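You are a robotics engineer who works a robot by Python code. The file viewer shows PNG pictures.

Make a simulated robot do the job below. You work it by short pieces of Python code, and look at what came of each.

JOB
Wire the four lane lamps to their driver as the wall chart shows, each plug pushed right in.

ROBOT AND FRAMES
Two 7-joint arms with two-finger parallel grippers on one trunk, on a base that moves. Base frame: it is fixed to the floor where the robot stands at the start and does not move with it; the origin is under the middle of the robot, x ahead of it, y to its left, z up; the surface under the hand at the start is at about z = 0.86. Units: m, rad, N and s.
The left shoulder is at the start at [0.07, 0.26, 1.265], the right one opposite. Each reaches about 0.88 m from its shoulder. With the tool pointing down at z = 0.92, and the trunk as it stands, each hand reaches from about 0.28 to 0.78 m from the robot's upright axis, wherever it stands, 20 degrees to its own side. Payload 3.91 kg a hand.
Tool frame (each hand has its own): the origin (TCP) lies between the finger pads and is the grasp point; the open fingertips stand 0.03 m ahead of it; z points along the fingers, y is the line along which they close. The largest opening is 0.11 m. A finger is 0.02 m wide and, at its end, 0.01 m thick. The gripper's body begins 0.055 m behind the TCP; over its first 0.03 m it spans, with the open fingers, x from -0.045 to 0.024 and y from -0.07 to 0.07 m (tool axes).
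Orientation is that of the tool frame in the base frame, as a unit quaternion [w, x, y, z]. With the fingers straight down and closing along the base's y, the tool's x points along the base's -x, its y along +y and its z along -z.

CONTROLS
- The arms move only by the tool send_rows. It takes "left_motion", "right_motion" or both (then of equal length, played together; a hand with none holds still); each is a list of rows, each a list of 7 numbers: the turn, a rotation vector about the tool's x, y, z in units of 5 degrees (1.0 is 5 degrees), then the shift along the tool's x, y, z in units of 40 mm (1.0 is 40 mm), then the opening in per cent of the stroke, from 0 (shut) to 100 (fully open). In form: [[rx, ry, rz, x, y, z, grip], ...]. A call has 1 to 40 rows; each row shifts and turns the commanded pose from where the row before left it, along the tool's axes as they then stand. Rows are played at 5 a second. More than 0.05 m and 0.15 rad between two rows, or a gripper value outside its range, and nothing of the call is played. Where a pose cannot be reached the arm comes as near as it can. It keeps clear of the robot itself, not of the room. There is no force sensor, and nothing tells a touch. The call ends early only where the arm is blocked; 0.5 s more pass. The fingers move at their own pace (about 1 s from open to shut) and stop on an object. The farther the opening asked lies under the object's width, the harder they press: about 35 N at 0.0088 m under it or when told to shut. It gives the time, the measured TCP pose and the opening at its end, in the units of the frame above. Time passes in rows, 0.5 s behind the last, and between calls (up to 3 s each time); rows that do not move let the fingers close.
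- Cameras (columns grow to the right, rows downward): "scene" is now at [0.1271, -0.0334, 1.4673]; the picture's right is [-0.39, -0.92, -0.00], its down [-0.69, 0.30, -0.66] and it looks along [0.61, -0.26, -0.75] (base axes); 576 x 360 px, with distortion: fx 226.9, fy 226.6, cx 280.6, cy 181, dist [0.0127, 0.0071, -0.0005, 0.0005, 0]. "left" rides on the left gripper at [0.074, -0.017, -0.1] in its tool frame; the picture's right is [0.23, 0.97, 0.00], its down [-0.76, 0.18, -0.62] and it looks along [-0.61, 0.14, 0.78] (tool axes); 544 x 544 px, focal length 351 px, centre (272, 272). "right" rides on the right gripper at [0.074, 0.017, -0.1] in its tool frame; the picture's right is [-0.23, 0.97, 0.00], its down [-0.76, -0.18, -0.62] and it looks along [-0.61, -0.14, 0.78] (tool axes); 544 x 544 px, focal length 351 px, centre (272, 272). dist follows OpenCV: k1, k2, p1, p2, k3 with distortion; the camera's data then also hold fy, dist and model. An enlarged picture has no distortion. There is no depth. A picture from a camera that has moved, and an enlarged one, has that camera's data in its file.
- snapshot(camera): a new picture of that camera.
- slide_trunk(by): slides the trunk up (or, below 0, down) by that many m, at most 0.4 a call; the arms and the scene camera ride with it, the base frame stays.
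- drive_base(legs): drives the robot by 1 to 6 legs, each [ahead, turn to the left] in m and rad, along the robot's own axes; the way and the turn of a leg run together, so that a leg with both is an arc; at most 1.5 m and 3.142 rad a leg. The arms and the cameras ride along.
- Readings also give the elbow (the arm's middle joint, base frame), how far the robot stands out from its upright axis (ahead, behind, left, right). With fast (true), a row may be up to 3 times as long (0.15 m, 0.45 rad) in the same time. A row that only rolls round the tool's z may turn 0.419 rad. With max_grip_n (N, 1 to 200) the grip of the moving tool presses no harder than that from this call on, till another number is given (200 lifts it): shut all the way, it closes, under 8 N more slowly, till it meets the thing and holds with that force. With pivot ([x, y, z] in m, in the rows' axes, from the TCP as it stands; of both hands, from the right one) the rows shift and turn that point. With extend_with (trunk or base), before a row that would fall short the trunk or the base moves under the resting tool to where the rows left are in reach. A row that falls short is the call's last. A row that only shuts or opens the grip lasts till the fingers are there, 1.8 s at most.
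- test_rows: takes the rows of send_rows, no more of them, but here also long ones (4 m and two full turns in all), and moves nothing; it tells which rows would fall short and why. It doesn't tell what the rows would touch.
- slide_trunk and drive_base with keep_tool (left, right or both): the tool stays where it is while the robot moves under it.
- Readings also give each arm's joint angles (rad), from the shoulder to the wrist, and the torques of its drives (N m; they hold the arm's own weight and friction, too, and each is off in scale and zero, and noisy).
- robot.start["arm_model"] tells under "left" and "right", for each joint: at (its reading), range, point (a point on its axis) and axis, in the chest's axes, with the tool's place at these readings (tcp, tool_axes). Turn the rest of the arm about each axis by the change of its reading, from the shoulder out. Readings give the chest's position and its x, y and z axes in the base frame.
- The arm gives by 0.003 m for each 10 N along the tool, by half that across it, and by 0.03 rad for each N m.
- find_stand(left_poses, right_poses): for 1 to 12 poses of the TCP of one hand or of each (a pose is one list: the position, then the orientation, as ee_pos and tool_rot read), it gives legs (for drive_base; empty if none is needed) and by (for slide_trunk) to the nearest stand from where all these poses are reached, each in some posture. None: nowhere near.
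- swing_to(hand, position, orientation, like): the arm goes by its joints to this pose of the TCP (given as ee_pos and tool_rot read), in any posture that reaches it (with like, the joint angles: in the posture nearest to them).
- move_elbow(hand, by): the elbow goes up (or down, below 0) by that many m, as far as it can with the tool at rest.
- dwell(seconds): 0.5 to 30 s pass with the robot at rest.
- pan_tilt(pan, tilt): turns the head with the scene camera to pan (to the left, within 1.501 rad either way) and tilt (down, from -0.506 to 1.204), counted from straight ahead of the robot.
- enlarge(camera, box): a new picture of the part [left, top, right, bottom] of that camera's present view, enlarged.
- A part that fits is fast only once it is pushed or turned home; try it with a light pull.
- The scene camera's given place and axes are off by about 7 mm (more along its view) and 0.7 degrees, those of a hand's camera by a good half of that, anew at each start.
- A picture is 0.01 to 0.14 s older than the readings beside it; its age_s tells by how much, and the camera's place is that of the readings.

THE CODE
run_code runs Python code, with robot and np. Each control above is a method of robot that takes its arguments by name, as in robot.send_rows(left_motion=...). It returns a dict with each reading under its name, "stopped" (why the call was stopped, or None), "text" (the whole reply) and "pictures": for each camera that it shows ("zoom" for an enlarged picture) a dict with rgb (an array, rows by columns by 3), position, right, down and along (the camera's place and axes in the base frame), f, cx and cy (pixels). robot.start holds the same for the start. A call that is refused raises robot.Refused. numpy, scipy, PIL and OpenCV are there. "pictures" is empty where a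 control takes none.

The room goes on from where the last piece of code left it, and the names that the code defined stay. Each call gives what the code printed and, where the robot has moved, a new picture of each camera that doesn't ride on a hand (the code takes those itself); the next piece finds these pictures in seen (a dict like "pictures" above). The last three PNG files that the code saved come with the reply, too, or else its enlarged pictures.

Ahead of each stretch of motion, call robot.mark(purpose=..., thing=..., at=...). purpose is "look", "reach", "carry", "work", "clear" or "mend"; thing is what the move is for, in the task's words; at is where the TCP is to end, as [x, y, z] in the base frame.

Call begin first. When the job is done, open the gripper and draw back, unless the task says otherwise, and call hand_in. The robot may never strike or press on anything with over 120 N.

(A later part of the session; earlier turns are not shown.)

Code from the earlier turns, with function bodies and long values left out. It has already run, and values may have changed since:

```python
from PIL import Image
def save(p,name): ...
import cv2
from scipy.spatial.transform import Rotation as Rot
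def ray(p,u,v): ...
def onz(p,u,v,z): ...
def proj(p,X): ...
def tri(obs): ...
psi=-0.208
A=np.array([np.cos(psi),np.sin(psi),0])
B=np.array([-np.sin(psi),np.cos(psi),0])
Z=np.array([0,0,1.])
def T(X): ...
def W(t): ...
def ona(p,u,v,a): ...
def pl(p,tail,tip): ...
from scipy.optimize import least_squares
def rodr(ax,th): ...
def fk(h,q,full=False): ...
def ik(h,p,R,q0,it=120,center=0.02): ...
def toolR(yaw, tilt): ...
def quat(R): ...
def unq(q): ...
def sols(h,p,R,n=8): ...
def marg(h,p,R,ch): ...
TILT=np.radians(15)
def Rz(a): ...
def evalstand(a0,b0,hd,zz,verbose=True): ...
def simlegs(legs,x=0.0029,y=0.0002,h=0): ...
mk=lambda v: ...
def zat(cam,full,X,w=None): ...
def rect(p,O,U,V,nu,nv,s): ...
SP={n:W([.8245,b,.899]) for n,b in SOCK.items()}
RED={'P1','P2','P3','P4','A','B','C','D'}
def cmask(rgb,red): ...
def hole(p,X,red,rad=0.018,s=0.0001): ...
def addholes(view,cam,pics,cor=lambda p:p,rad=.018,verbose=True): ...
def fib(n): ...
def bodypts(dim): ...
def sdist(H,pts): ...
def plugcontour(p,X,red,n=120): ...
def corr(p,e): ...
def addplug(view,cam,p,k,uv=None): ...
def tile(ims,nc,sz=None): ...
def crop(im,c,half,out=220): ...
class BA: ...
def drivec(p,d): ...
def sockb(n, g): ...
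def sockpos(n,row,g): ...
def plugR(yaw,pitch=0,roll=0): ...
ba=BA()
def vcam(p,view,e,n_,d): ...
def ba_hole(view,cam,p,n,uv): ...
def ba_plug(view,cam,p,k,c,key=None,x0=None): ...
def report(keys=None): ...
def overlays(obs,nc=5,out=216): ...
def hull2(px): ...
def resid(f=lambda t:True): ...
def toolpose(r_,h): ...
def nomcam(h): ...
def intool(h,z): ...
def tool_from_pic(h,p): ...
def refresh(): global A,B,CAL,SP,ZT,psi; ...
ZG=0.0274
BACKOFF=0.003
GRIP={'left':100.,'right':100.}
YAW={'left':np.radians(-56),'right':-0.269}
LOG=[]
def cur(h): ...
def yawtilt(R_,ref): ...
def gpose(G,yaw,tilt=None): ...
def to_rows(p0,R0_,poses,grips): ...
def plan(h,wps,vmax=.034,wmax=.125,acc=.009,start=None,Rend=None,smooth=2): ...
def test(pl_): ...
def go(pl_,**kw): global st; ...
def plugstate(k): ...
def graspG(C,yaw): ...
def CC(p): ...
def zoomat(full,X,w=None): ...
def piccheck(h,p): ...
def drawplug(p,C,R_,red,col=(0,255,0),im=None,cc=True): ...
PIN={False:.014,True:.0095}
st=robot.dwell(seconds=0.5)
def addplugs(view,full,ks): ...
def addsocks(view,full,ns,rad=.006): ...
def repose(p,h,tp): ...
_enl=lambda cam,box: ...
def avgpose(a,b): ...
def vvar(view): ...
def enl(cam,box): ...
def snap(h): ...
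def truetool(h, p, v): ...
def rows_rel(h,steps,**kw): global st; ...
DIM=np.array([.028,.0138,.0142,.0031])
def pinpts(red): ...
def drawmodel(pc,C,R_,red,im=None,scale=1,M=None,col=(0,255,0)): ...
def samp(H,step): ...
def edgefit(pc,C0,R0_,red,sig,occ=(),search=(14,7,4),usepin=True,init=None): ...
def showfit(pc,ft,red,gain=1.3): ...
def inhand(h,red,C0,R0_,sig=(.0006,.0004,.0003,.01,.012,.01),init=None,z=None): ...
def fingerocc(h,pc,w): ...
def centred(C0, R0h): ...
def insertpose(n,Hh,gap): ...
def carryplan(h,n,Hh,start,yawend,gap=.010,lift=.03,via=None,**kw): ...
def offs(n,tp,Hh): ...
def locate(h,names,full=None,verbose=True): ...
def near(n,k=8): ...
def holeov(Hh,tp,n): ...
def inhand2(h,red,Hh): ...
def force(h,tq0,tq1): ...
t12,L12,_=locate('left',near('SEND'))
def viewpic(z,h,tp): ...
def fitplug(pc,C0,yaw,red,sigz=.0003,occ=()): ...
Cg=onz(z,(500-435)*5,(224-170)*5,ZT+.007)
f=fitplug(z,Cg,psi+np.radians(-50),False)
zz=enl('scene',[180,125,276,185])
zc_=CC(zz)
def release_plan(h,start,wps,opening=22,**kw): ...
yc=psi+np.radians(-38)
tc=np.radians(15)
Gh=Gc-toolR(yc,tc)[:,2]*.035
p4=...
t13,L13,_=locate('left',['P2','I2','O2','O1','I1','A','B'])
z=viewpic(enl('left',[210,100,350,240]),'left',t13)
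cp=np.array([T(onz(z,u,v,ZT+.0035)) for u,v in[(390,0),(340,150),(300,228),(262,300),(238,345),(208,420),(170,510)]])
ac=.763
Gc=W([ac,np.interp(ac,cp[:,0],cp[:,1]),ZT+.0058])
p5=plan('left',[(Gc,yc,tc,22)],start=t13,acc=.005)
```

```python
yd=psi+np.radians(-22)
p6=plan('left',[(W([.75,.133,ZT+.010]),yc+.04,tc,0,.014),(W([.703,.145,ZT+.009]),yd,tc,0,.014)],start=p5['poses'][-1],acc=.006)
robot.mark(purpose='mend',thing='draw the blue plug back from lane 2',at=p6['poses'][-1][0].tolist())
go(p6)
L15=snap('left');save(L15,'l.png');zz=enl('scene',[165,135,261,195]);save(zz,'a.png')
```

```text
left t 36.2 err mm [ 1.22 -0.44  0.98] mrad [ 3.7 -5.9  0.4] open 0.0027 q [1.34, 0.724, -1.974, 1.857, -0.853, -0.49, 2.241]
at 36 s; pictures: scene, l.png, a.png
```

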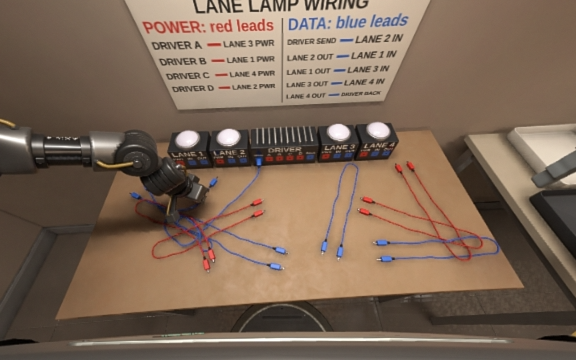

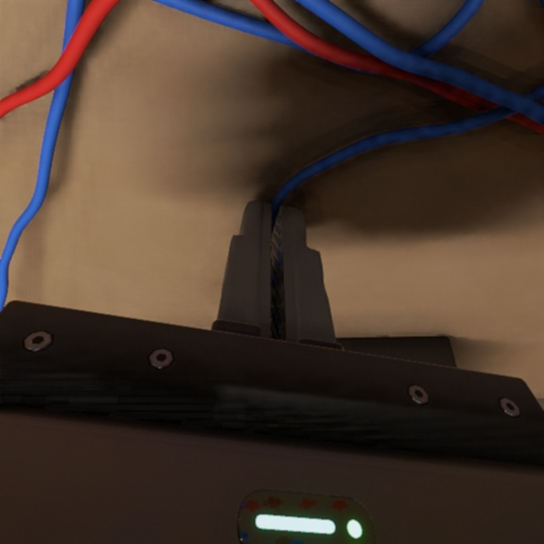

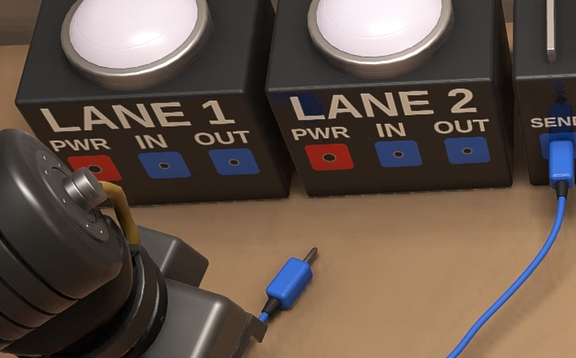

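```python
def sceneplug(uv_or_C,yaw,red,S=None):
    S=S or snap('scene');C0=np.array(uv_or_C) if len(uv_or_C)==3 else onz(CC(S),*uv_or_C,ZT+.007)
    return fitplug(CC(zoomat(S,C0)),C0,yaw,red)
f=fitplug(CC(zz),onz(CC(zz),288,282,ZT+.007),psi-.45,False)
def hoverG(f,hov=.04): return graspG(f['C'],f['yaw'])-toolR(f['yaw'],TILT)[:,2]*hov
Gh=hoverG(f,.035)
p7=release_plan('left',p6['poses'][-1],[(Gh,f['yaw'],TILT,31,.018)],opening=14);test(p7)
robot.mark(purpose='reach',thing='blue lead, plug for LANE 2 IN',at=gpose(graspG(f['C'],f['yaw']),f['yaw'])[0].tolist())
go(p7)
def handfit(h,f,red,w=100,sigz=.0008,holes=True,op=None,verbose=True):
    """plug pose and tool pose from a fresh hand picture; the plug's size and the holes give the height"""
    tp,full,obs=locate(h,list(SP) if holes else [],verbose=verbose)
    pcf=viewpic(full,h,tp);u,v=proj(pcf,f['C']+f['R'][:,0]*.004);u0=int(np.clip(u-w/2,0,544-w));v0=int(np.clip(v-w/2,0,544-w))
    z=viewpic(enl(h,[u0,v0,u0+w,v0+w]),h,tp)
    occ=fingerocc(h,corr(intool(h,z),CAL[h]),st[h+'_opening'])
    g=fitplug(z,f['C'],f['yaw'],red,sigz=sigz if len(obs)<2 else .0005,occ=occ)
    g['tp']=tp;g['full']=full;g['Ct']=tp[1].T@(g['C']-tp[0]);g['Rt']=tp[1].T@g['R']
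    print('plug in tool',np.round(g['Ct']*1e3,1));return g
g=handfit('left',f,False);save(g['full'],'l.png');Image.fromarray(g['im']).save('a.png')
```

```text
plug [767.2 113.7 868.4] h 7.1 yaw -27.9 pitch,roll [ 2.4 -0.1] rms 0.33 (124, 75) coarse rms 0.33
8 rows; every row is in reach
left t 38.7 err mm [-0.07 -2.64 -0.12] mrad [ 3.5 -4.1  1.6] open 0.0369 q [1.435, 0.637, -1.946, 1.728, -0.906, -0.33, 2.154]
holes ['P1', 'I1', 'P2'] res 0.2 v [ 0.4 -0.3  0.3  0.2  0.2  0.2]
plug [777.2  99.9 868.5] h 7.2 yaw -60.3 pitch,roll [0.3 0.1] rms 0.05 (118, 22) coarse rms 0.09
plug in tool [-15.4  -5.5  67.1]
at 39 s; pictures: scene, l.png, a.png
```

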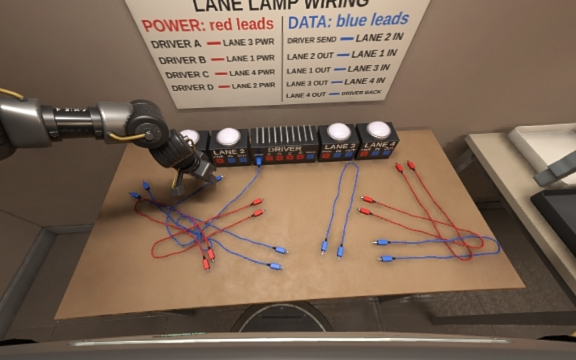

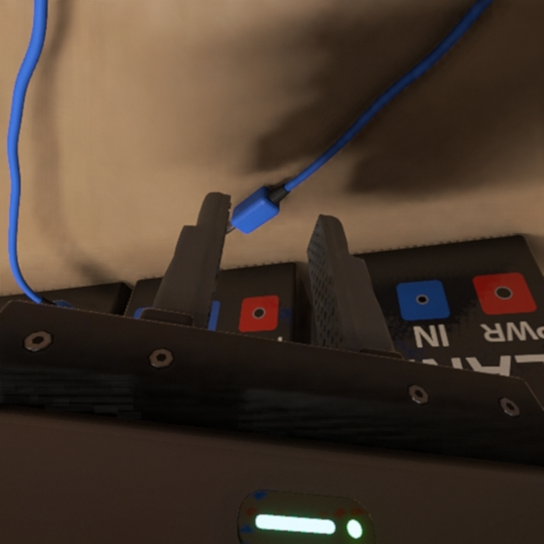

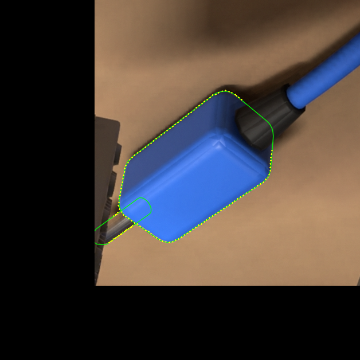

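```python
PALM=np.array([[x,y,z] for x in np.linspace(-.045,.024,8) for y in np.linspace(-.07,.07,15) for z in(-.055,-.07,-.085)])
FING=lambda w:np.array([[x,s*y,z] for x in(-.01,.01) for s in(-1,1) for y,z in((w/2,.03),(w/2+.01,.03),(w/2+.017,0),(w/2+.017,-.05))])
def boxclear(poses,w=.034):
    """least distance (mm) of palm and fingers to boxes and domes"""
    out=[];a0=T(SP['B'])[0];bc=T(ba.x['row'][:3])[1]
    for p_,R_ in poses:
        X=np.vstack([PALM,FING(w)])@R_.T+p_;X=np.c_[X@A,X@B,X[:,2]-ZT]
        d=np.linalg.norm(np.maximum(np.c_[a0-X[:,0],np.abs(X[:,1]-bc)-.383,X[:,2]-.10],0),axis=1)
        ins=np.minimum(np.minimum(X[:,0]-a0,.383-np.abs(X[:,1]-bc)),.1-X[:,2]);d=np.where(ins>0,-ins,d)
        d2=np.linalg.norm(np.maximum(np.c_[a0+.010-X[:,0],np.abs(X[:,1]-bc)-.36,X[:,2]-.128],0),axis=1)
        out.append(min(d.min(),d2.min()))
    return np.round(np.array(out)*1e3,1)
tl=np.radians(28);yg=g['yaw']+np.radians(10)
G=np.r_[(g['C']-.0035*g['R'][:,0])[:2],g['C'][2]+.0019]
p8=plan('left',[(G-toolR(yg,tl)[:,2]*.018,yg,tl,29,.02),(G,yg,tl,29,.01)],start=g['tp'],acc=.005);test(p8);print(boxclear(p8['poses']))
print([round(((p_+R_@[.01,0,.03])[2]-ZT)*1e3,1) for p_,R_ in p8['poses']])
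go(p8)
g2=handfit('left',g,False);save(g2['full'],'l.png');Image.fromarray(g2['im']).save('a.png')
print('corner over table',((g2['tp'][0]+g2['tp'][1]@[.01,0,.03])[2]-(g2['C'][2]-.0071))*1e3)
```

```text
9 rows; every row is in reach
[31.7 30.3 27.9 24.5 20.1 16.5 11.4  5.4  3.2]
[np.float64(36.1), np.float64(35.4), np.float64(33.5), np.float64(30.0), np.float64(24.0), np.float64(17.8), np.float64(10.4), np.float64(4.2), np.float64(2.1)]
left t 41.1 err mm [ 0.48  1.77 -1.92] mrad [6.2 0.7 0.7] open 0.0317 q [1.323, 0.716, -1.998, 1.625, -0.489, -0.213, 1.52]
holes ['I1', 'O1'] res 0.3 v [ 0.  -0.   0.1  0.2  0.   0.2]
plug [777.3 100.  868.5] h 7.2 yaw -60.1 pitch,roll [ 0.5 -0.1] rms 0.04 (102, 15) coarse rms 0.43
plug in tool [-2.8 -1.5 29.6]
corner over table 0.6879258787064746
at 41 s; pictures: scene, l.png, a.png
```

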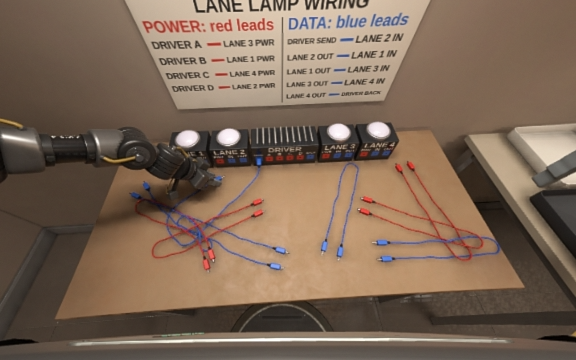

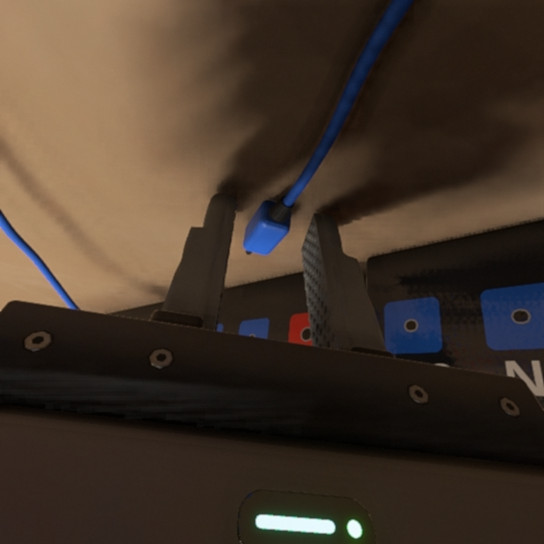

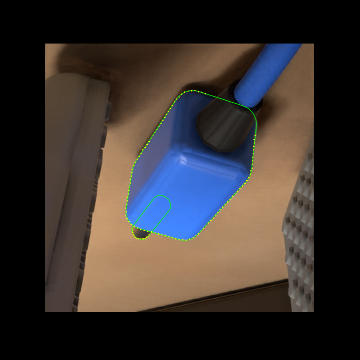

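```python
def flatprior(g):
    """plug pose in the tool after closing: centred, squared to the pads, still level with the table"""
    up=g['tp'][1].T@Z;ey=np.array([0,1.,0]);ex=np.cross(ey,up);ex/=np.linalg.norm(ex)
    C0=g['Ct'].copy();C0[1]=0;return C0,np.stack([ex,ey,np.cross(ex,ey)],1)
SIG0=(.0012,.0003,.0004,.006,.008,.006)
rows_rel('left',[([0,0,0],0)])
H0=inhand('left',False,*flatprior(g2),sig=SIG0);Image.fromarray(H0['im']).resize((816,816)).save('a.png')
```

```text
left t 41.9 moved [ 0.14 -0.17  0.  ] open 0.0131 stopped None tq [17.04, 3.21, 4.44, 2.44, 0.83, 0.19, 0.1]
in hand: C [-2.77  0.05 29.14] tip [-27.6    0.27  42.08] d [-0.28  0.05  0.35 -0.12 -8.15  7.54] sd [0.48 0.11 0.27 5.86 4.69 4.88] rms 0.08 (24, 10)
at 42 s; pictures: scene, a.png
```

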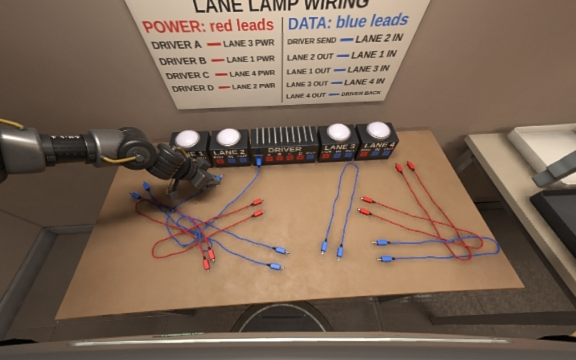

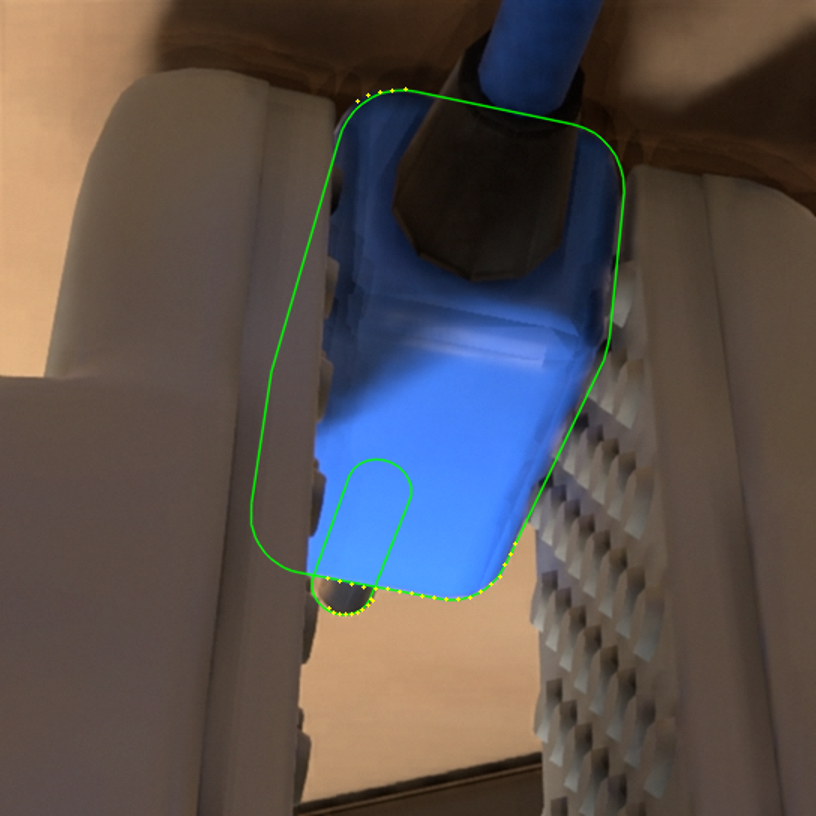

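```python
GAP=.006
p9=carryplan('left','I2',H0,g2['tp'],psi,gap=GAP,via=lambda G0,y0,Gb,ye,top,te:[(W([.770,.078,.899]),(y0+ye)/2,te,0)]);test(p9);print(boxclear(p9['poses'],.014))
robot.mark(purpose='carry',thing='blue plug to LANE 2 IN',at=p9['poses'][-1][0].tolist())
go(p9)
SIG1=(.0008,.0003,.0002,.004,.012,.006)
def measure(h,n,Hh,pin=True):
    red=n in RED
    tp,full,obs=locate(h,near(n))
    Hn=inhand(h,red,Hh['C'],Hh['R'],sig=SIG1) if pin else inhand2(h,red,Hh)
    d=offs(n,tp,Hn);return dict(tp=tp,full=full,H=Hn,d=d,im=holeov(Hn,tp,n),nobs=len(obs),tq=np.array(st[h+'_joint torques']))
m1=measure('left','I2',H0);save(m1['full'],'l.png');Image.fromarray(m1['im']).resize((816,816)).save('a.png')
```

```text
13 rows; every row is in reach
[ 5.3 10.  12.1 20.1 28.5 36.6 43.  44.3 43.5 41.5 38.5 31.1 27.2]
left t 44.9 err mm [ 0.7   0.83 -1.28] mrad [-3.8 -0.4 -4. ] open 0.0131 q [1.33, 0.415, -1.834, 1.651, -1.056, -0.703, 2.773]
holes ['O2', 'O1', 'I1'] res 0.2 v [-0.3  0.3 -0.2 -0.2 -0.2  1. ]
in hand: C [-2.77 -0.04 29.09] tip [-27.58   0.16  42.07] d [-0.02 -0.09  0.04  0.08  1.33 -0.46] sd [0.29 0.08 0.17 3.95 4.67 4.07] rms 0.08 (26, 9)
tip - hole (a,b,z) mm [-5.15  0.94  0.03] yaw,pitch deg [ 0.68 -0.06]
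at 45 s; pictures: scene, l.png, a.png
```

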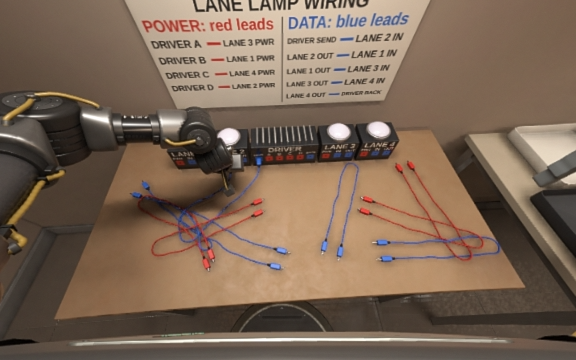

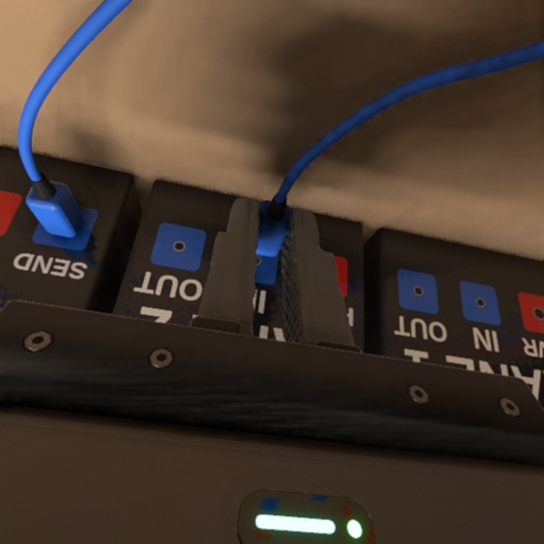

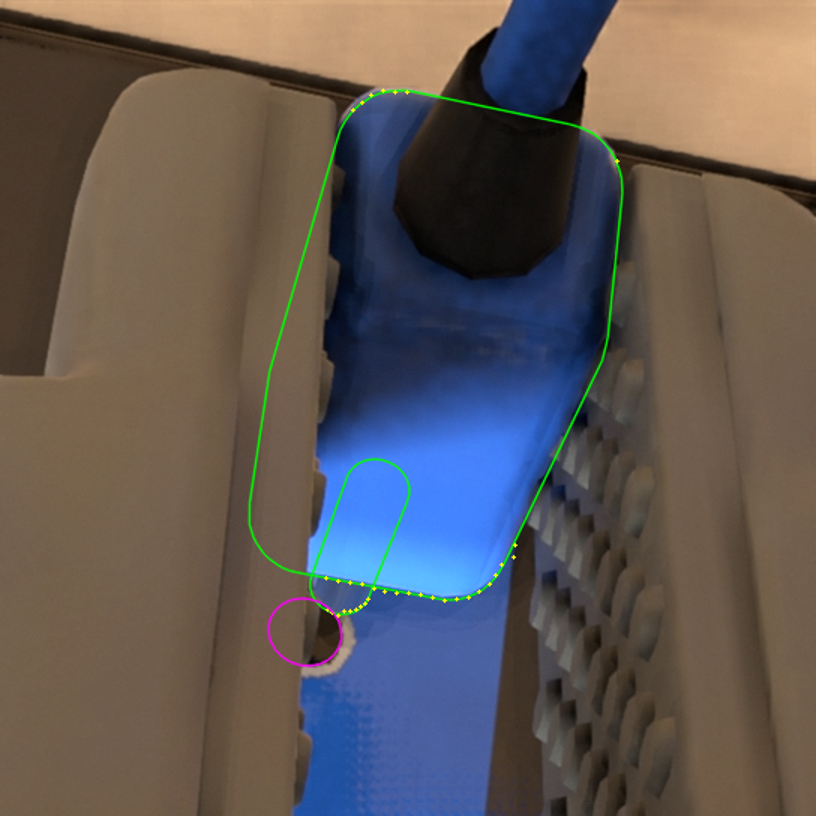

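```python
def enter(h,n,m,depth=.0038):
    d=m['d'];tot=depth-d[0];k=max(3,int(np.ceil((tot-.001)/.0022)))
    rows_rel(h,[(W([.001,-d[1],-d[2]]),0)]+[(W([(tot-.001)/k,0,0]),0)]*k)
    m2=measure(h,n,m['H'],pin=False);print('force',np.round(force(h,m['tq'],m2['tq']),1));m2['H0']=m['H'];m2['tq0']=m['tq'];m2['lag']=depth-m2['d'][0];return m2
def press(h,n,m2,over=.0072):
    L_=PIN[n in RED];tot=L_+over-(m2['d'][0]+m2['lag']);w=np.array([2,3,3,3,2.5,2,1.5,1]) if tot>.013 else np.array([2,3,3,2,1.5,1]) if tot>.006 else np.array([2,2,1.]);w=w/w.sum()*tot
    rows_rel(h,[(W([x,0,0]),0) for x in w])
    m3=measure(h,n,m2['H0'],pin=False);m3['F']=force(h,m2['tq0'],m3['tq']);print('force',np.round(m3['F'],1))
    m3['H0']=m2['H0'];m3['tq0']=m2['tq0'];m3['lag']=L_+over-m3['d'][0];return m3
def pull(h,n,m3,extra=.0016):
    tot=m3['lag']+extra;rows_rel(h,[(W([-tot*x,0,0]),0) for x in(.3,.33,.24,.13)])
    m4=measure(h,n,m3['H0'],pin=False);m4['F']=force(h,m3['tq0'],m4['tq']);print('force',np.round(m4['F'],1));m4['start']=(m4['tp'][0]-A*extra,m4['tp'][1]);return m4
DONE={}
def plugin(h,n,m1,label):
    global m2,m3,m4
    L_=PIN[n in RED];m2=m3=m4=None
    robot.mark(purpose='work',thing='push plug into '+label,at=insertpose(n,m1['H'],-L_)[0].tolist())
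    m2=enter(h,n,m1)
    if m2['d'][0]<.002: print('NOT ENTERED');return m2
    m3=press(h,n,m2)
    if m3['d'][0]<L_-.0005: print('NOT HOME');return m3
    robot.mark(purpose='work',thing='light pull on the plug in '+label,at=m3['tp'][0].tolist())
    m4=pull(h,n,m3);DONE[n]=m4['d'];return m4
m=plugin('left','I2',m1,'LANE 2 IN')
Image.fromarray(tile([x['im'] for x in(m2,m3,m4) if x],3)).save('a.png')
```

```text
left t 46.5 moved [ 8.2 -1.5  0.7] open 0.0131 stopped None tq [19.74, 1.82, 5.13, 1.76, 0.28, -0.91, 0.21]
holes ['O2', 'O1', 'I1'] res 0.3 v [ 0.   0.5 -0.8 -0.2 -0.   0.9]
slip [ 0.07 -0.2   0.01 -0.07 -0.52  1.1 ] rms 0.08 (25, 0)
tip - hole (a,b,z) mm [ 2.82 -0.24  0.06] yaw,pitch deg [ 0.67 -0.14]
force [ 3.1  0.4 -0. ]
left t 48.3 moved [11.5   0.75  0.5 ] open 0.0131 stopped None tq [25.05, 2.68, 6.41, -4.44, 1.51, -3.15, 0.03]
holes ['P2', 'O2', 'O1', 'I1'] res 0.2 v [ 0.4  0.3 -0.9 -0.1  0.2  0.3]
slip [ 0.05 -0.08  0.05 -0.28 -1.08  1.72] rms 0.1 (23, 0)
tip - hole (a,b,z) mm [14.19 -0.04  0.08] yaw,pitch deg [ 0.48 -0.69]
force [22.6 -0.2 -6.5]
left t 49.3 moved [-0.22  0.06 -0.3 ] open 0.0131 stopped None tq [19.71, 1.93, 4.9, 2.69, 0.39, -0.65, 0.2]
holes ['P2', 'O2', 'O1', 'I1'] res 0.3 v [-0.3 -0.1  0.  -0.1 -0.3  3.1]
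slip [ 0.03 -0.08  0.05 -0.25 -1.13  1.63] rms 0.09 (22, 0)
tip - hole (a,b,z) mm [14.2  -0.01  0.17] yaw,pitch deg [ 0.63 -0.21]
force [0.7 0.3 1.5]
at 49 s; pictures: scene, a.png
```

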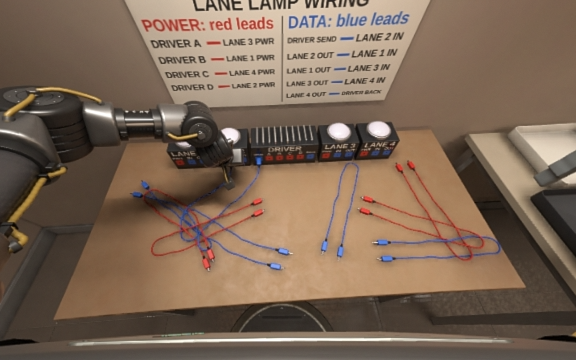

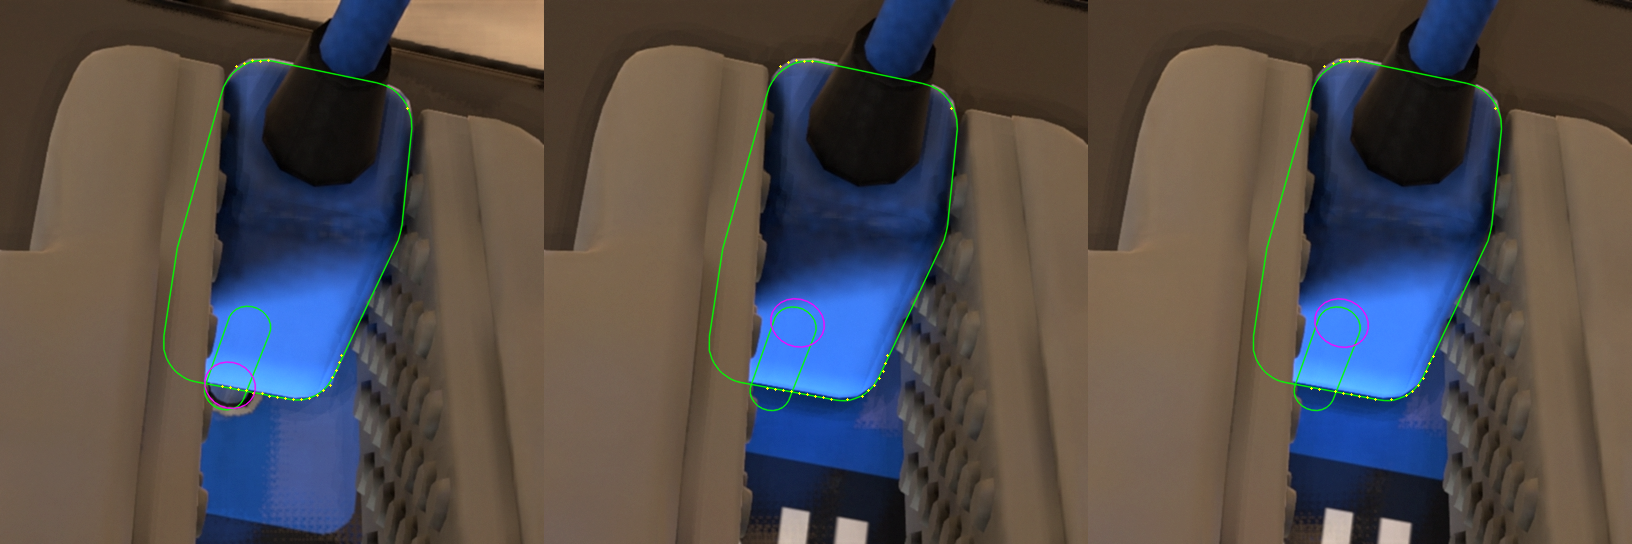

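```python
S=snap('scene')
def topview(ac,bc,wa,wb,s=.0006,S=None):
    """table seen from above, from enlarged scene pictures; up is away from the robot"""
    S=S or snap('scene');nu,nv=int(wb/s),int(wa/s);O=W([ac,bc,ZT+.004])
    cs=proj(CC(S),[O+i*wa/2*A+j*wb/2*B for i in(-1,1) for j in(-1,1)]);lo=np.maximum(cs.min(0),0);hi=np.minimum(cs.max(0),[576,360])
    out=np.zeros((nv,nu,3),np.uint8)
    for u0 in np.arange(int(lo[0]),hi[0],120):
        for v0 in np.arange(int(lo[1]),hi[1],72):
            u=int(min(u0,576-128));v=int(min(v0,360-80));z=CC(enl('scene',[u,v,u+128,v+80]))
            im=rect(z,O,-B,-A,nu,nv,s);z2_=dict(z);w=np.zeros_like(z['rgb']);w[3:-3,3:-3]=255;z2_['rgb']=w;mk=rect(z2_,O,-B,-A,nu,nv,s)[...,0]>250;out[mk]=im[mk]
    for a in np.arange(np.ceil((ac-wa/2)*10),(ac+wa/2)*10)/10:
        y=int((ac-a)/s+nv/2);cv2.line(out,(0,y),(12,y),(255,255,0));cv2.putText(out,'%.1f'%a,(14,y+4),0,.45,(255,255,0))
    for b in np.arange(np.ceil((bc-wb/2)*10),(bc+wb/2)*10)/10:
        x=int((bc-b)/s+nu/2);cv2.line(out,(x,nv-12),(x,nv),(255,255,0));cv2.putText(out,'%.1f'%b,(x-12,nv-16),0,.45,(255,255,0))
    global TV;TV=lambda u,v:W([ac-(v-nv/2)*s,bc-(u-nu/2)*s,ZT+.007])
    return out
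Image.fromarray(topview(.62,.13,.52,.68,S=S)).save('a.png')
```

```text
at 49 s; pictures: a.png
```

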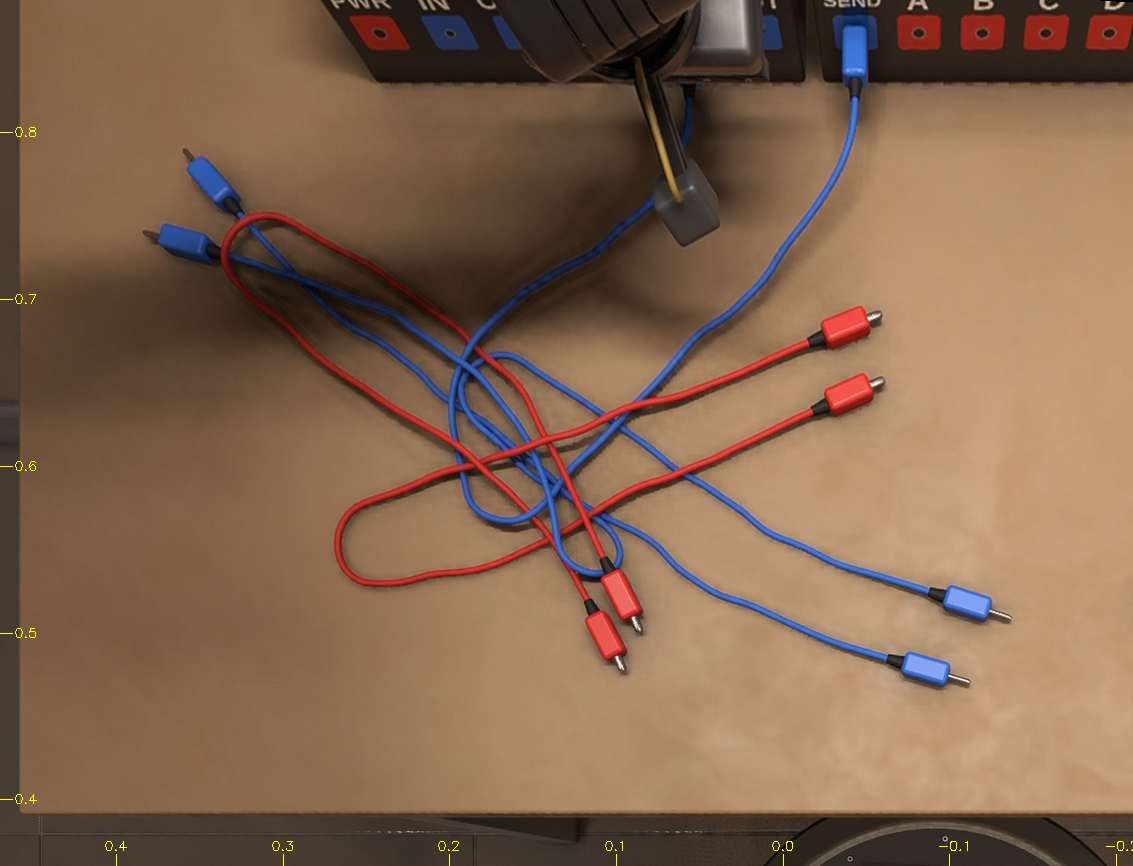

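```python
fR1a=sceneplug(TV(845,326),psi+np.radians(-72),True,S)
def reach(h,f,start,label,vias=(),released=True,hov=.04,opening=31,tilt=None,dyaw=0,run=True,**kw):
    tl=TILT if tilt is None else tilt;yw=f['yaw']+dyaw
    Gh=graspG(f['C'],f['yaw'])-toolR(yw,tl)[:,2]*hov
    G0=start[0]+start[1][:,2]*ZG;y0,t0=yawtilt(start[1],YAW[h])
    wps=[(W([v[0],v[1],ZT+v[2]]),y0+(yw-y0)*v[3],t0+(tl-t0)*v[3],opening if len(v)<5 else v[4]) for v in vias]+[(Gh,yw,tl,opening,.022)]
    p_=release_plan(h,start,wps,**kw) if released else plan(h,wps,start=start,**kw)
    r_=test(p_);print('box clearance',boxclear(p_['poses']).min())
    if run and r_.get('every row is in reach') is not None and 'short' not in r_['text']:
        robot.mark(purpose='reach',thing=label,at=gpose(graspG(f['C'],f['yaw']),yw,tl)[0].tolist());go(p_)
    return p_
p_=reach('left',fR1a,m4['start'],'red lead, plug for LANE 2 PWR',vias=[(.755,.03,.08,.25),(.70,-.01,.072,.85)])
g=handfit('left',fR1a,True);save(g['full'],'l.png');Image.fromarray(g['im']).save('a.png')
```

```text
plug [681.4 -37.8 868.4] h 7.0 yaw -67.8 pitch,roll [ 0.7 -0.2] rms 0.55 (125, 61) coarse rms 0.25
16 rows; every row is in reach
box clearance 10.1
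left t 53.2 err mm [-1.8  -0.74 -2.38] mrad [-10.2   0.3  -1.6] open 0.034 q [1.393, 0.389, -1.906, 1.836, -0.96, -0.34, 1.796]
holes ['O2'] res 0.1 v [-0.5  1.3  0.3 -0.3 -0.2  0.2]
plug [680.9 -38.1 868.7] h 7.3 yaw -68.3 pitch,roll [ 0.2 -0.5] rms 0.05 (116, 30) coarse rms 0.37
plug in tool [-2.3  0.6 66.6]
at 53 s; pictures: scene, l.png, a.png
```

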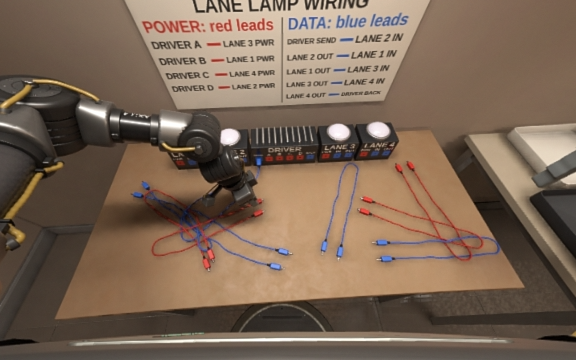

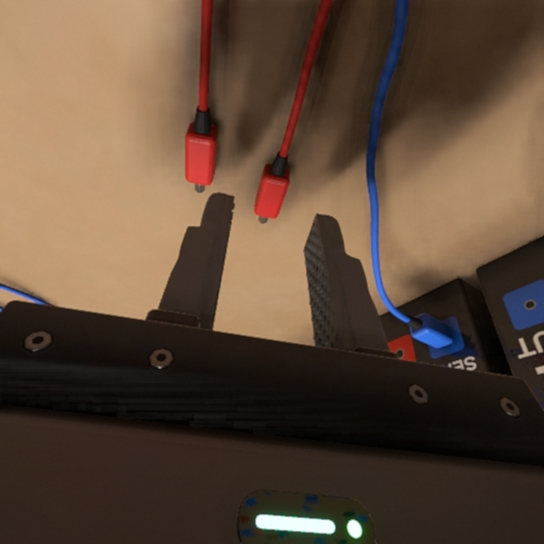

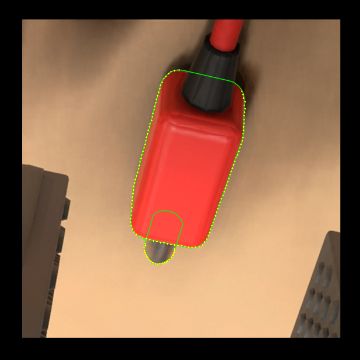

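```python
def pickup(h,g,red,opening=27,tilt=None,dyaw=0,back=BACKOFF,low=.0018):
    global g2,H0
    tl=TILT if tilt is None else tilt;yw=g['yaw']+dyaw
    G=np.r_[(g['C']-back*g['R'][:,0])[:2],g['C'][2]-.0071+low+.01*np.sin(tl)+(.03-ZG)*np.cos(tl)]
    start=(g['tp'][0],avgpose(g['tp'],(g['tp'][0],LOG[-1][2]))[1])
    p_=plan(h,[(G-toolR(yw,tl)[:,2]*.02,yw,tl,opening,.014),(G,yw,tl,opening,.01)],start=start,acc=.006)
    c=boxclear(p_['poses'],opening*.0011).min();print('box clearance',c)
    if c<1: print('TOO CLOSE');return None
    go(p_);g2=handfit(h,g,red)
    ch=((g2['tp'][0]+g2['tp'][1]@[.01,0,.03])[2]-(g2['C'][2]-.0071))*1e3;print('corner over table',round(ch,1))
    if abs(g2['Ct'][1])>.004 or ch>4 or abs(g2['Ct'][0]+.003)>.003: print('CHECK GRASP');return None
    rows_rel(h,[([0,0,0],0)])
    H0=inhand(h,red,*flatprior(g2),sig=SIG0);return H0
H0=pickup('left',g,True,25)
Image.fromarray(tile([g2['full']['rgb'],H0['im']],2)).save('a.png')
```

```text
box clearance 78.3
left t 54.8 err mm [0.66 0.08 0.06] mrad [-0.5  4.3 -3.2] open 0.0279 q [1.319, 0.353, -1.918, 1.717, -0.906, -0.34, 1.702]
holes [] res None v [0. 0. 0. 0. 0. 0.]
plug [681.4 -37.  868.7] h 7.3 yaw -68.3 pitch,roll [ 0.1 -0.4] rms 0.07 (111, 23) coarse rms 0.47
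plug in tool [-2.1 -0.2 27.5]
corner over table 1.6
left t 55.5 moved [-1.01 -0.53  0.4 ] open 0.013 stopped None tq [17.45, 1.31, 4.06, 3.28, 0.43, 0.0, 0.11]
in hand: C [-1.52 -0.34 27.9 ] tip [-24.18  -0.49  34.11] d [-0.49 -0.34 -0.52 -0.01 10.01 -6.17] sd [0.32 0.08 0.29 5.83 5.55 4.22] rms 0.07 (28, 13)
at 56 s; pictures: scene, a.png
```

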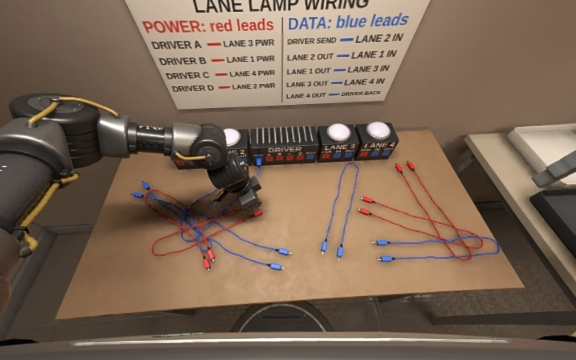

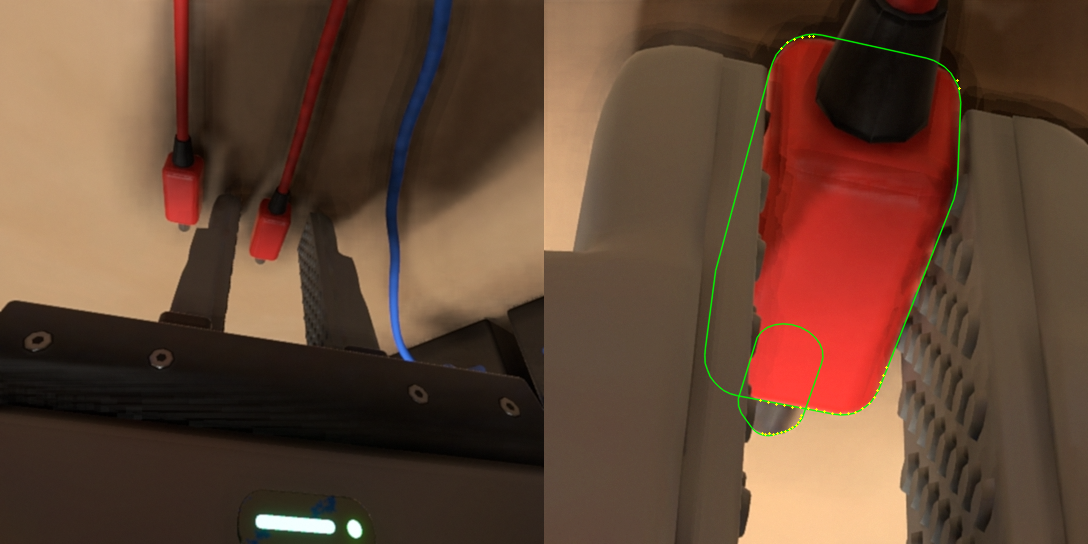

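```python
def carry(h,n,label,H0,g2,yawend=None,run=True,**kw):
    global m1
    p_=carryplan(h,n,H0,g2['tp'],psi if yawend is None else yawend,gap=GAP,**kw);r_=test(p_);print('box clearance',boxclear(p_['poses'],.014).min())
    if not run or 'every row is in reach' not in r_['text']: return p_
    robot.mark(purpose='carry',thing=('red' if n in RED else 'blue')+' plug to '+label,at=p_['poses'][-1][0].tolist())
    go(p_);m1=measure(h,n,H0);Image.fromarray(tile([m1['full']['rgb'],m1['im']],2)).save('a.png');return p_
p_=carry('left','P2','LANE 2 PWR',H0,g2,lift=.028)
```

```text
17 rows; every row is in reach
box clearance 19.8
left t 59.4 err mm [ 0.37  1.2  -0.03] mrad [ 5.5  0.9 -1.9] open 0.013 q [1.381, 0.469, -1.826, 1.52, -1.086, -0.389, 2.635]
holes ['O1', 'O2', 'I1', 'P1'] res 1.2 v [ 0.3  0.3 -0.2 -0.1 -1.   3.3]
in hand: C [-1.77 -0.38 28.  ] tip [-24.38  -0.51  34.38] d [ 0.27 -0.04 -0.03 -0.12  7.52  0.66] sd [0.2  0.08 0.18 3.95 5.66 4.25] rms 0.08 (26, 13)
tip - hole (a,b,z) mm [-5.29  0.95  0.27] yaw,pitch deg [-0.48 -0.35]
at 59 s; pictures: scene, a.png
```

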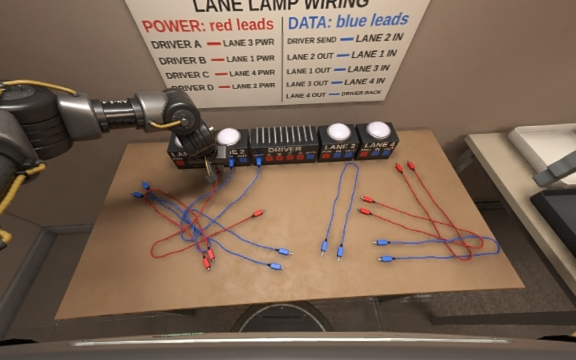

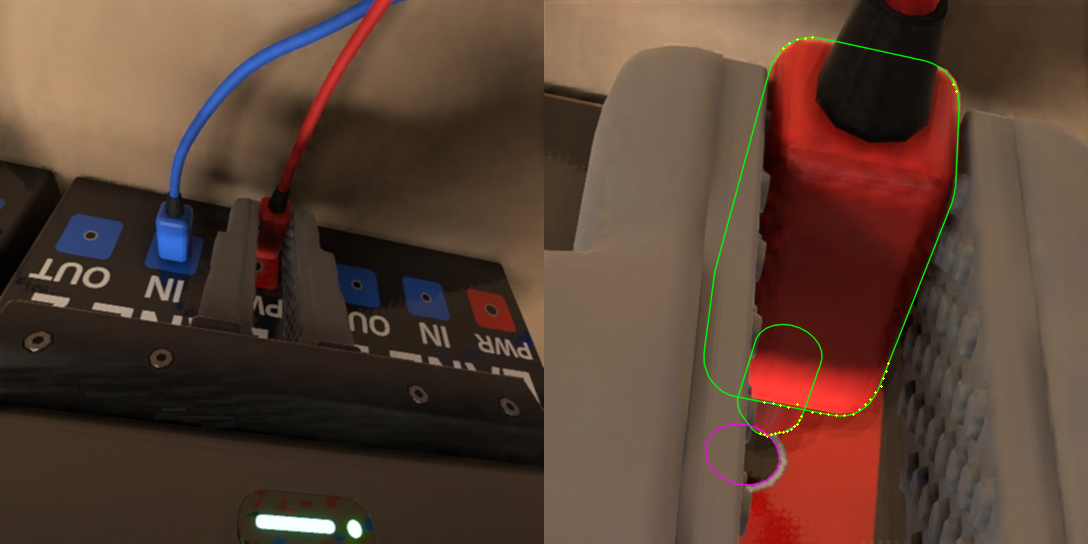

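```python
pull.__defaults__=(.003,)
def finish(h,n,label):
    m=plugin(h,n,m1,label);Image.fromarray(tile([x['im'] for x in(m2,m3,m4) if x],3,(400,400))).save('a.png');return m
m=finish('left','P2','LANE 2 PWR')
Image.fromarray(topview(.62,.10,.52,.72,.0007)).save('b.png')
```

```text
left t 60.7 moved [ 6.32 -1.8   0.9 ] open 0.013 stopped None tq [21.06, 1.07, 4.9, -0.42, 0.63, -0.62, 0.07]
holes ['O1', 'O2', 'I1', 'P1'] res 0.3 v [ 0.7  0.1 -0.1 -0.2  0.4  0.8]
slip [ 0.07 -0.09 -0.03  0.3   0.35 -0.51] rms 0.05 (28, 0)
tip - hole (a,b,z) mm [ 1.57 -0.21  0.39] yaw,pitch deg [-0.38 -0.51]
force [ 4.1  0.3 -0.6]
NOT ENTERED
at 61 s; pictures: scene, a.png, b.png
```

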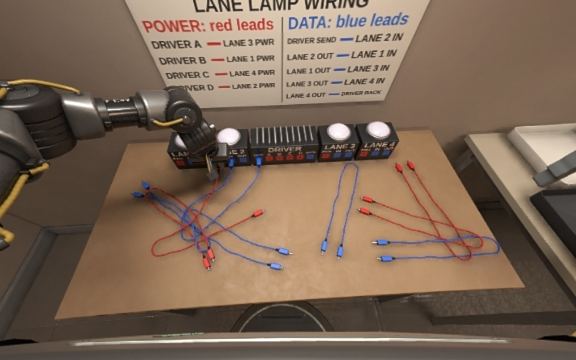

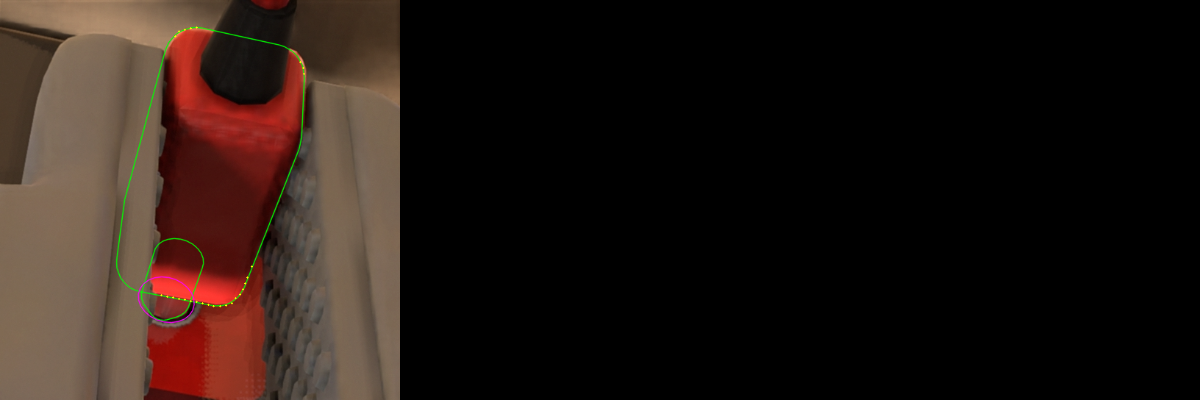

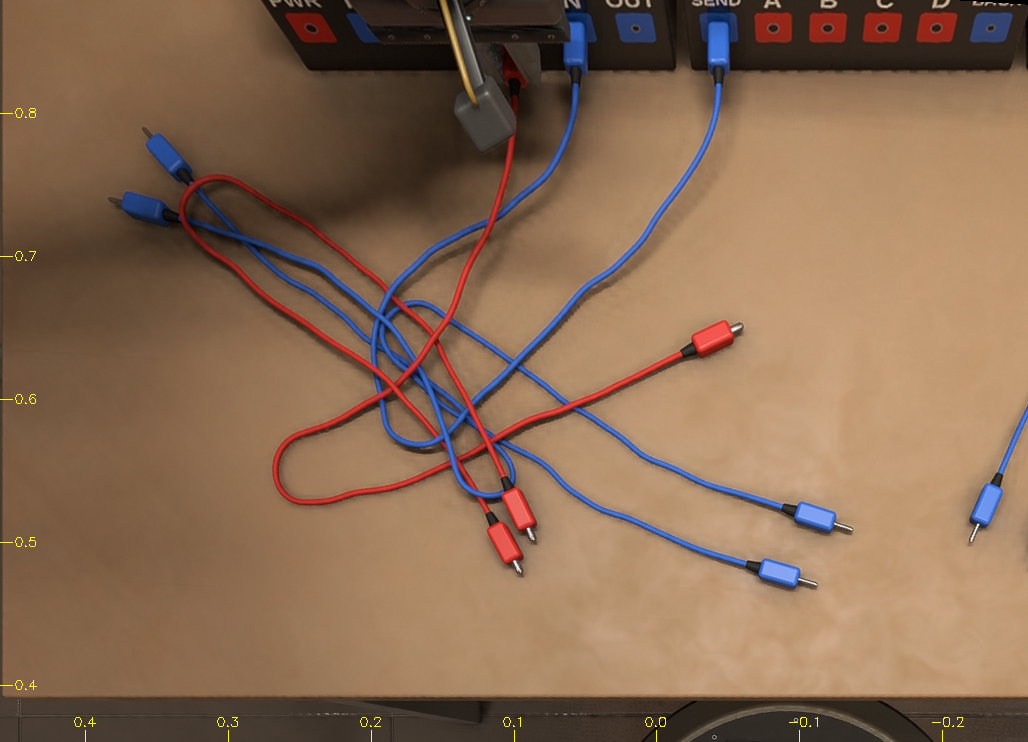

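```python
rows_rel('left',[(W([.002,0,-.0003]),0),(W([.002,0,0]),0)])
mm=measure('left','P2',m2['H0'],pin=False);print(force('left',m2['tq0'],mm['tq']))
mm.update(H0=m2['H0'],tq0=m2['tq0'],lag=.0078-mm['d'][0]);m2=mm
def finish2(h,n,label):
    global m3,m4
    L_=PIN[n in RED];m3=m4=None
    m3=press(h,n,m2)
    if m3['d'][0]<L_-.0005: print('NOT HOME');return m3
    robot.mark(purpose='work',thing='light pull on the plug in '+label,at=m3['tp'][0].tolist())
    m4=pull(h,n,m3);DONE[n]=m4['d'];return m4
if m2['d'][0]>.0028: finish2('left','P2','LANE 2 PWR')
Image.fromarray(tile([x['im'] for x in(m2,m3,m4) if x],3,(400,400))).save('a.png')
```

```text
left t 61.4 moved [1.63 0.05 0.2 ] open 0.013 stopped None tq [22.39, 1.2, 5.08, -1.47, 1.03, -1.13, -0.06]
holes ['O1', 'O2', 'I1', 'P1'] res 0.4 v [ 0.4  0.1 -0.3 -0.1  0.5  0.1]
slip [ 0.07 -0.1  -0.03  0.21  0.34 -0.27] rms 0.09 (28, 0)
tip - hole (a,b,z) mm [ 2.95 -0.24  0.43] yaw,pitch deg [-0.39 -0.67]
[ 7.6583  0.417  -1.3853]
left t 62.8 moved [ 6.59  0.3  -1.2 ] open 0.013 stopped None tq [24.87, 3.25, 5.31, -5.3, 1.74, -3.08, 0.0]
holes ['O1', 'O2', 'I1', 'P1'] res 0.2 v [-0.1  0.5 -0.2 -0.1 -0.1 -0.1]
slip [-0.1  -0.1   0.09 -0.13 -1.68  1.75] rms 0.12 (21, 0)
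tip - hole (a,b,z) mm [ 9.26 -0.27  0.5 ] yaw,pitch deg [-0.36 -0.83]
force [19.1  3.1 -5.3]
left t 63.7 moved [-0.75  0.15  0.5 ] open 0.013 stopped None tq [16.16, 1.26, 3.43, 3.42, -0.55, 0.98, 0.08]
holes ['O1', 'O2', 'I1', 'P1'] res 0.6 v [ 0.3  0.2 -0.1  0.1 -0.5 -0.1]
slip [-0.1  -0.06  0.11  0.12 -1.84  1.39] rms 0.12 (25, 0)
tip - hole (a,b,z) mm [ 9.28 -0.27  0.61] yaw,pitch deg [-0.25  0.26]
force [-7.8  0.2  0.5]
at 64 s; pictures: scene, a.png
```

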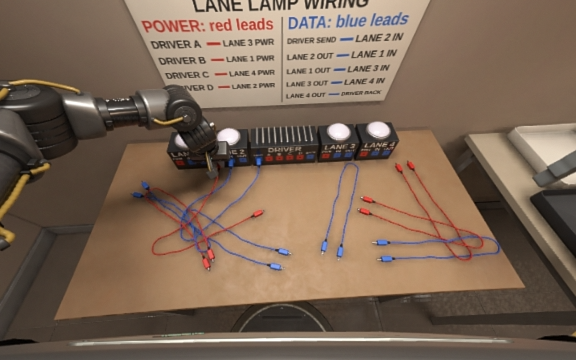

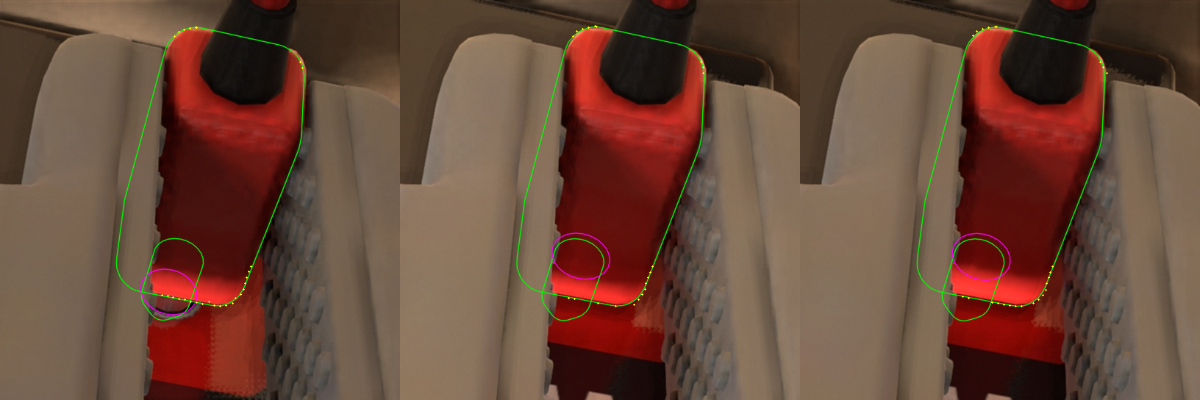

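```python
press.__defaults__=(.0085,);pull.__defaults__=(.0025,)
f=sceneplug(TV(712,339),psi+np.radians(-66),True)
p_=reach('left',f,m4['start'],'red lead, plug for DRIVER D',vias=[(.75,.055,.085,.25),(.665,-.01,.075,.85)],opening=28)
g=handfit('left',f,True)
H0=pickup('left',g,True,28)
Image.fromarray(tile([g['full']['rgb'],g2['full']['rgb'],H0['im']],3)).save('a.png')
```

```text
plug [640.7 -39.3 868.4] h 7.0 yaw -64.5 pitch,roll [0.6 0. ] rms 0.53 (125, 62) coarse rms 0.27
15 rows; every row is in reach
box clearance 9.5
left t 67.3 err mm [-0.93 -0.69  0.12] mrad [4.8 2.4 3.1] open 0.0312 q [1.354, 0.393, -1.871, 1.969, -1.035, -0.436, 1.958]
holes [] res None v [0. 0. 0. 0. 0. 0.]
plug [639.9 -39.3 868.2] h 6.8 yaw -65.0 pitch,roll [ 0.2 -0.3] rms 0.06 (117, 31) coarse rms 0.45
plug in tool [-1.9  0.2 68.5]
box clearance 119.9
left t 68.7 err mm [0.32 0.34 0.27] mrad [7.7 4.3 1.9] open 0.0312 q [1.29, 0.365, -1.908, 1.859, -0.951, -0.454, 1.854]
holes [] res None v [0. 0. 0. 0. 0. 0.]
plug [640.2 -39.1 868.4] h 7.1 yaw -64.9 pitch,roll [ 0.2 -0.1] rms 0.06 (111, 23) coarse rms 0.52
plug in tool [-3.   0.3 28. ]
corner over table 1.8
left t 69.5 moved [ 0.14 -0.17 -0.1 ] open 0.013 stopped None tq [16.64, 0.56, 4.04, 4.08, 0.47, -0.02, 0.06]
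in hand: C [-3.16 -0.23 28.23] tip [-25.87  -0.16  34.29] d [ 0.27 -0.23 -0.21 -0.58  2.76  2.96] sd [0.32 0.09 0.29 5.82 5.52 4.4 ] rms 0.06 (26, 13)
at 70 s; pictures: scene, a.png
```

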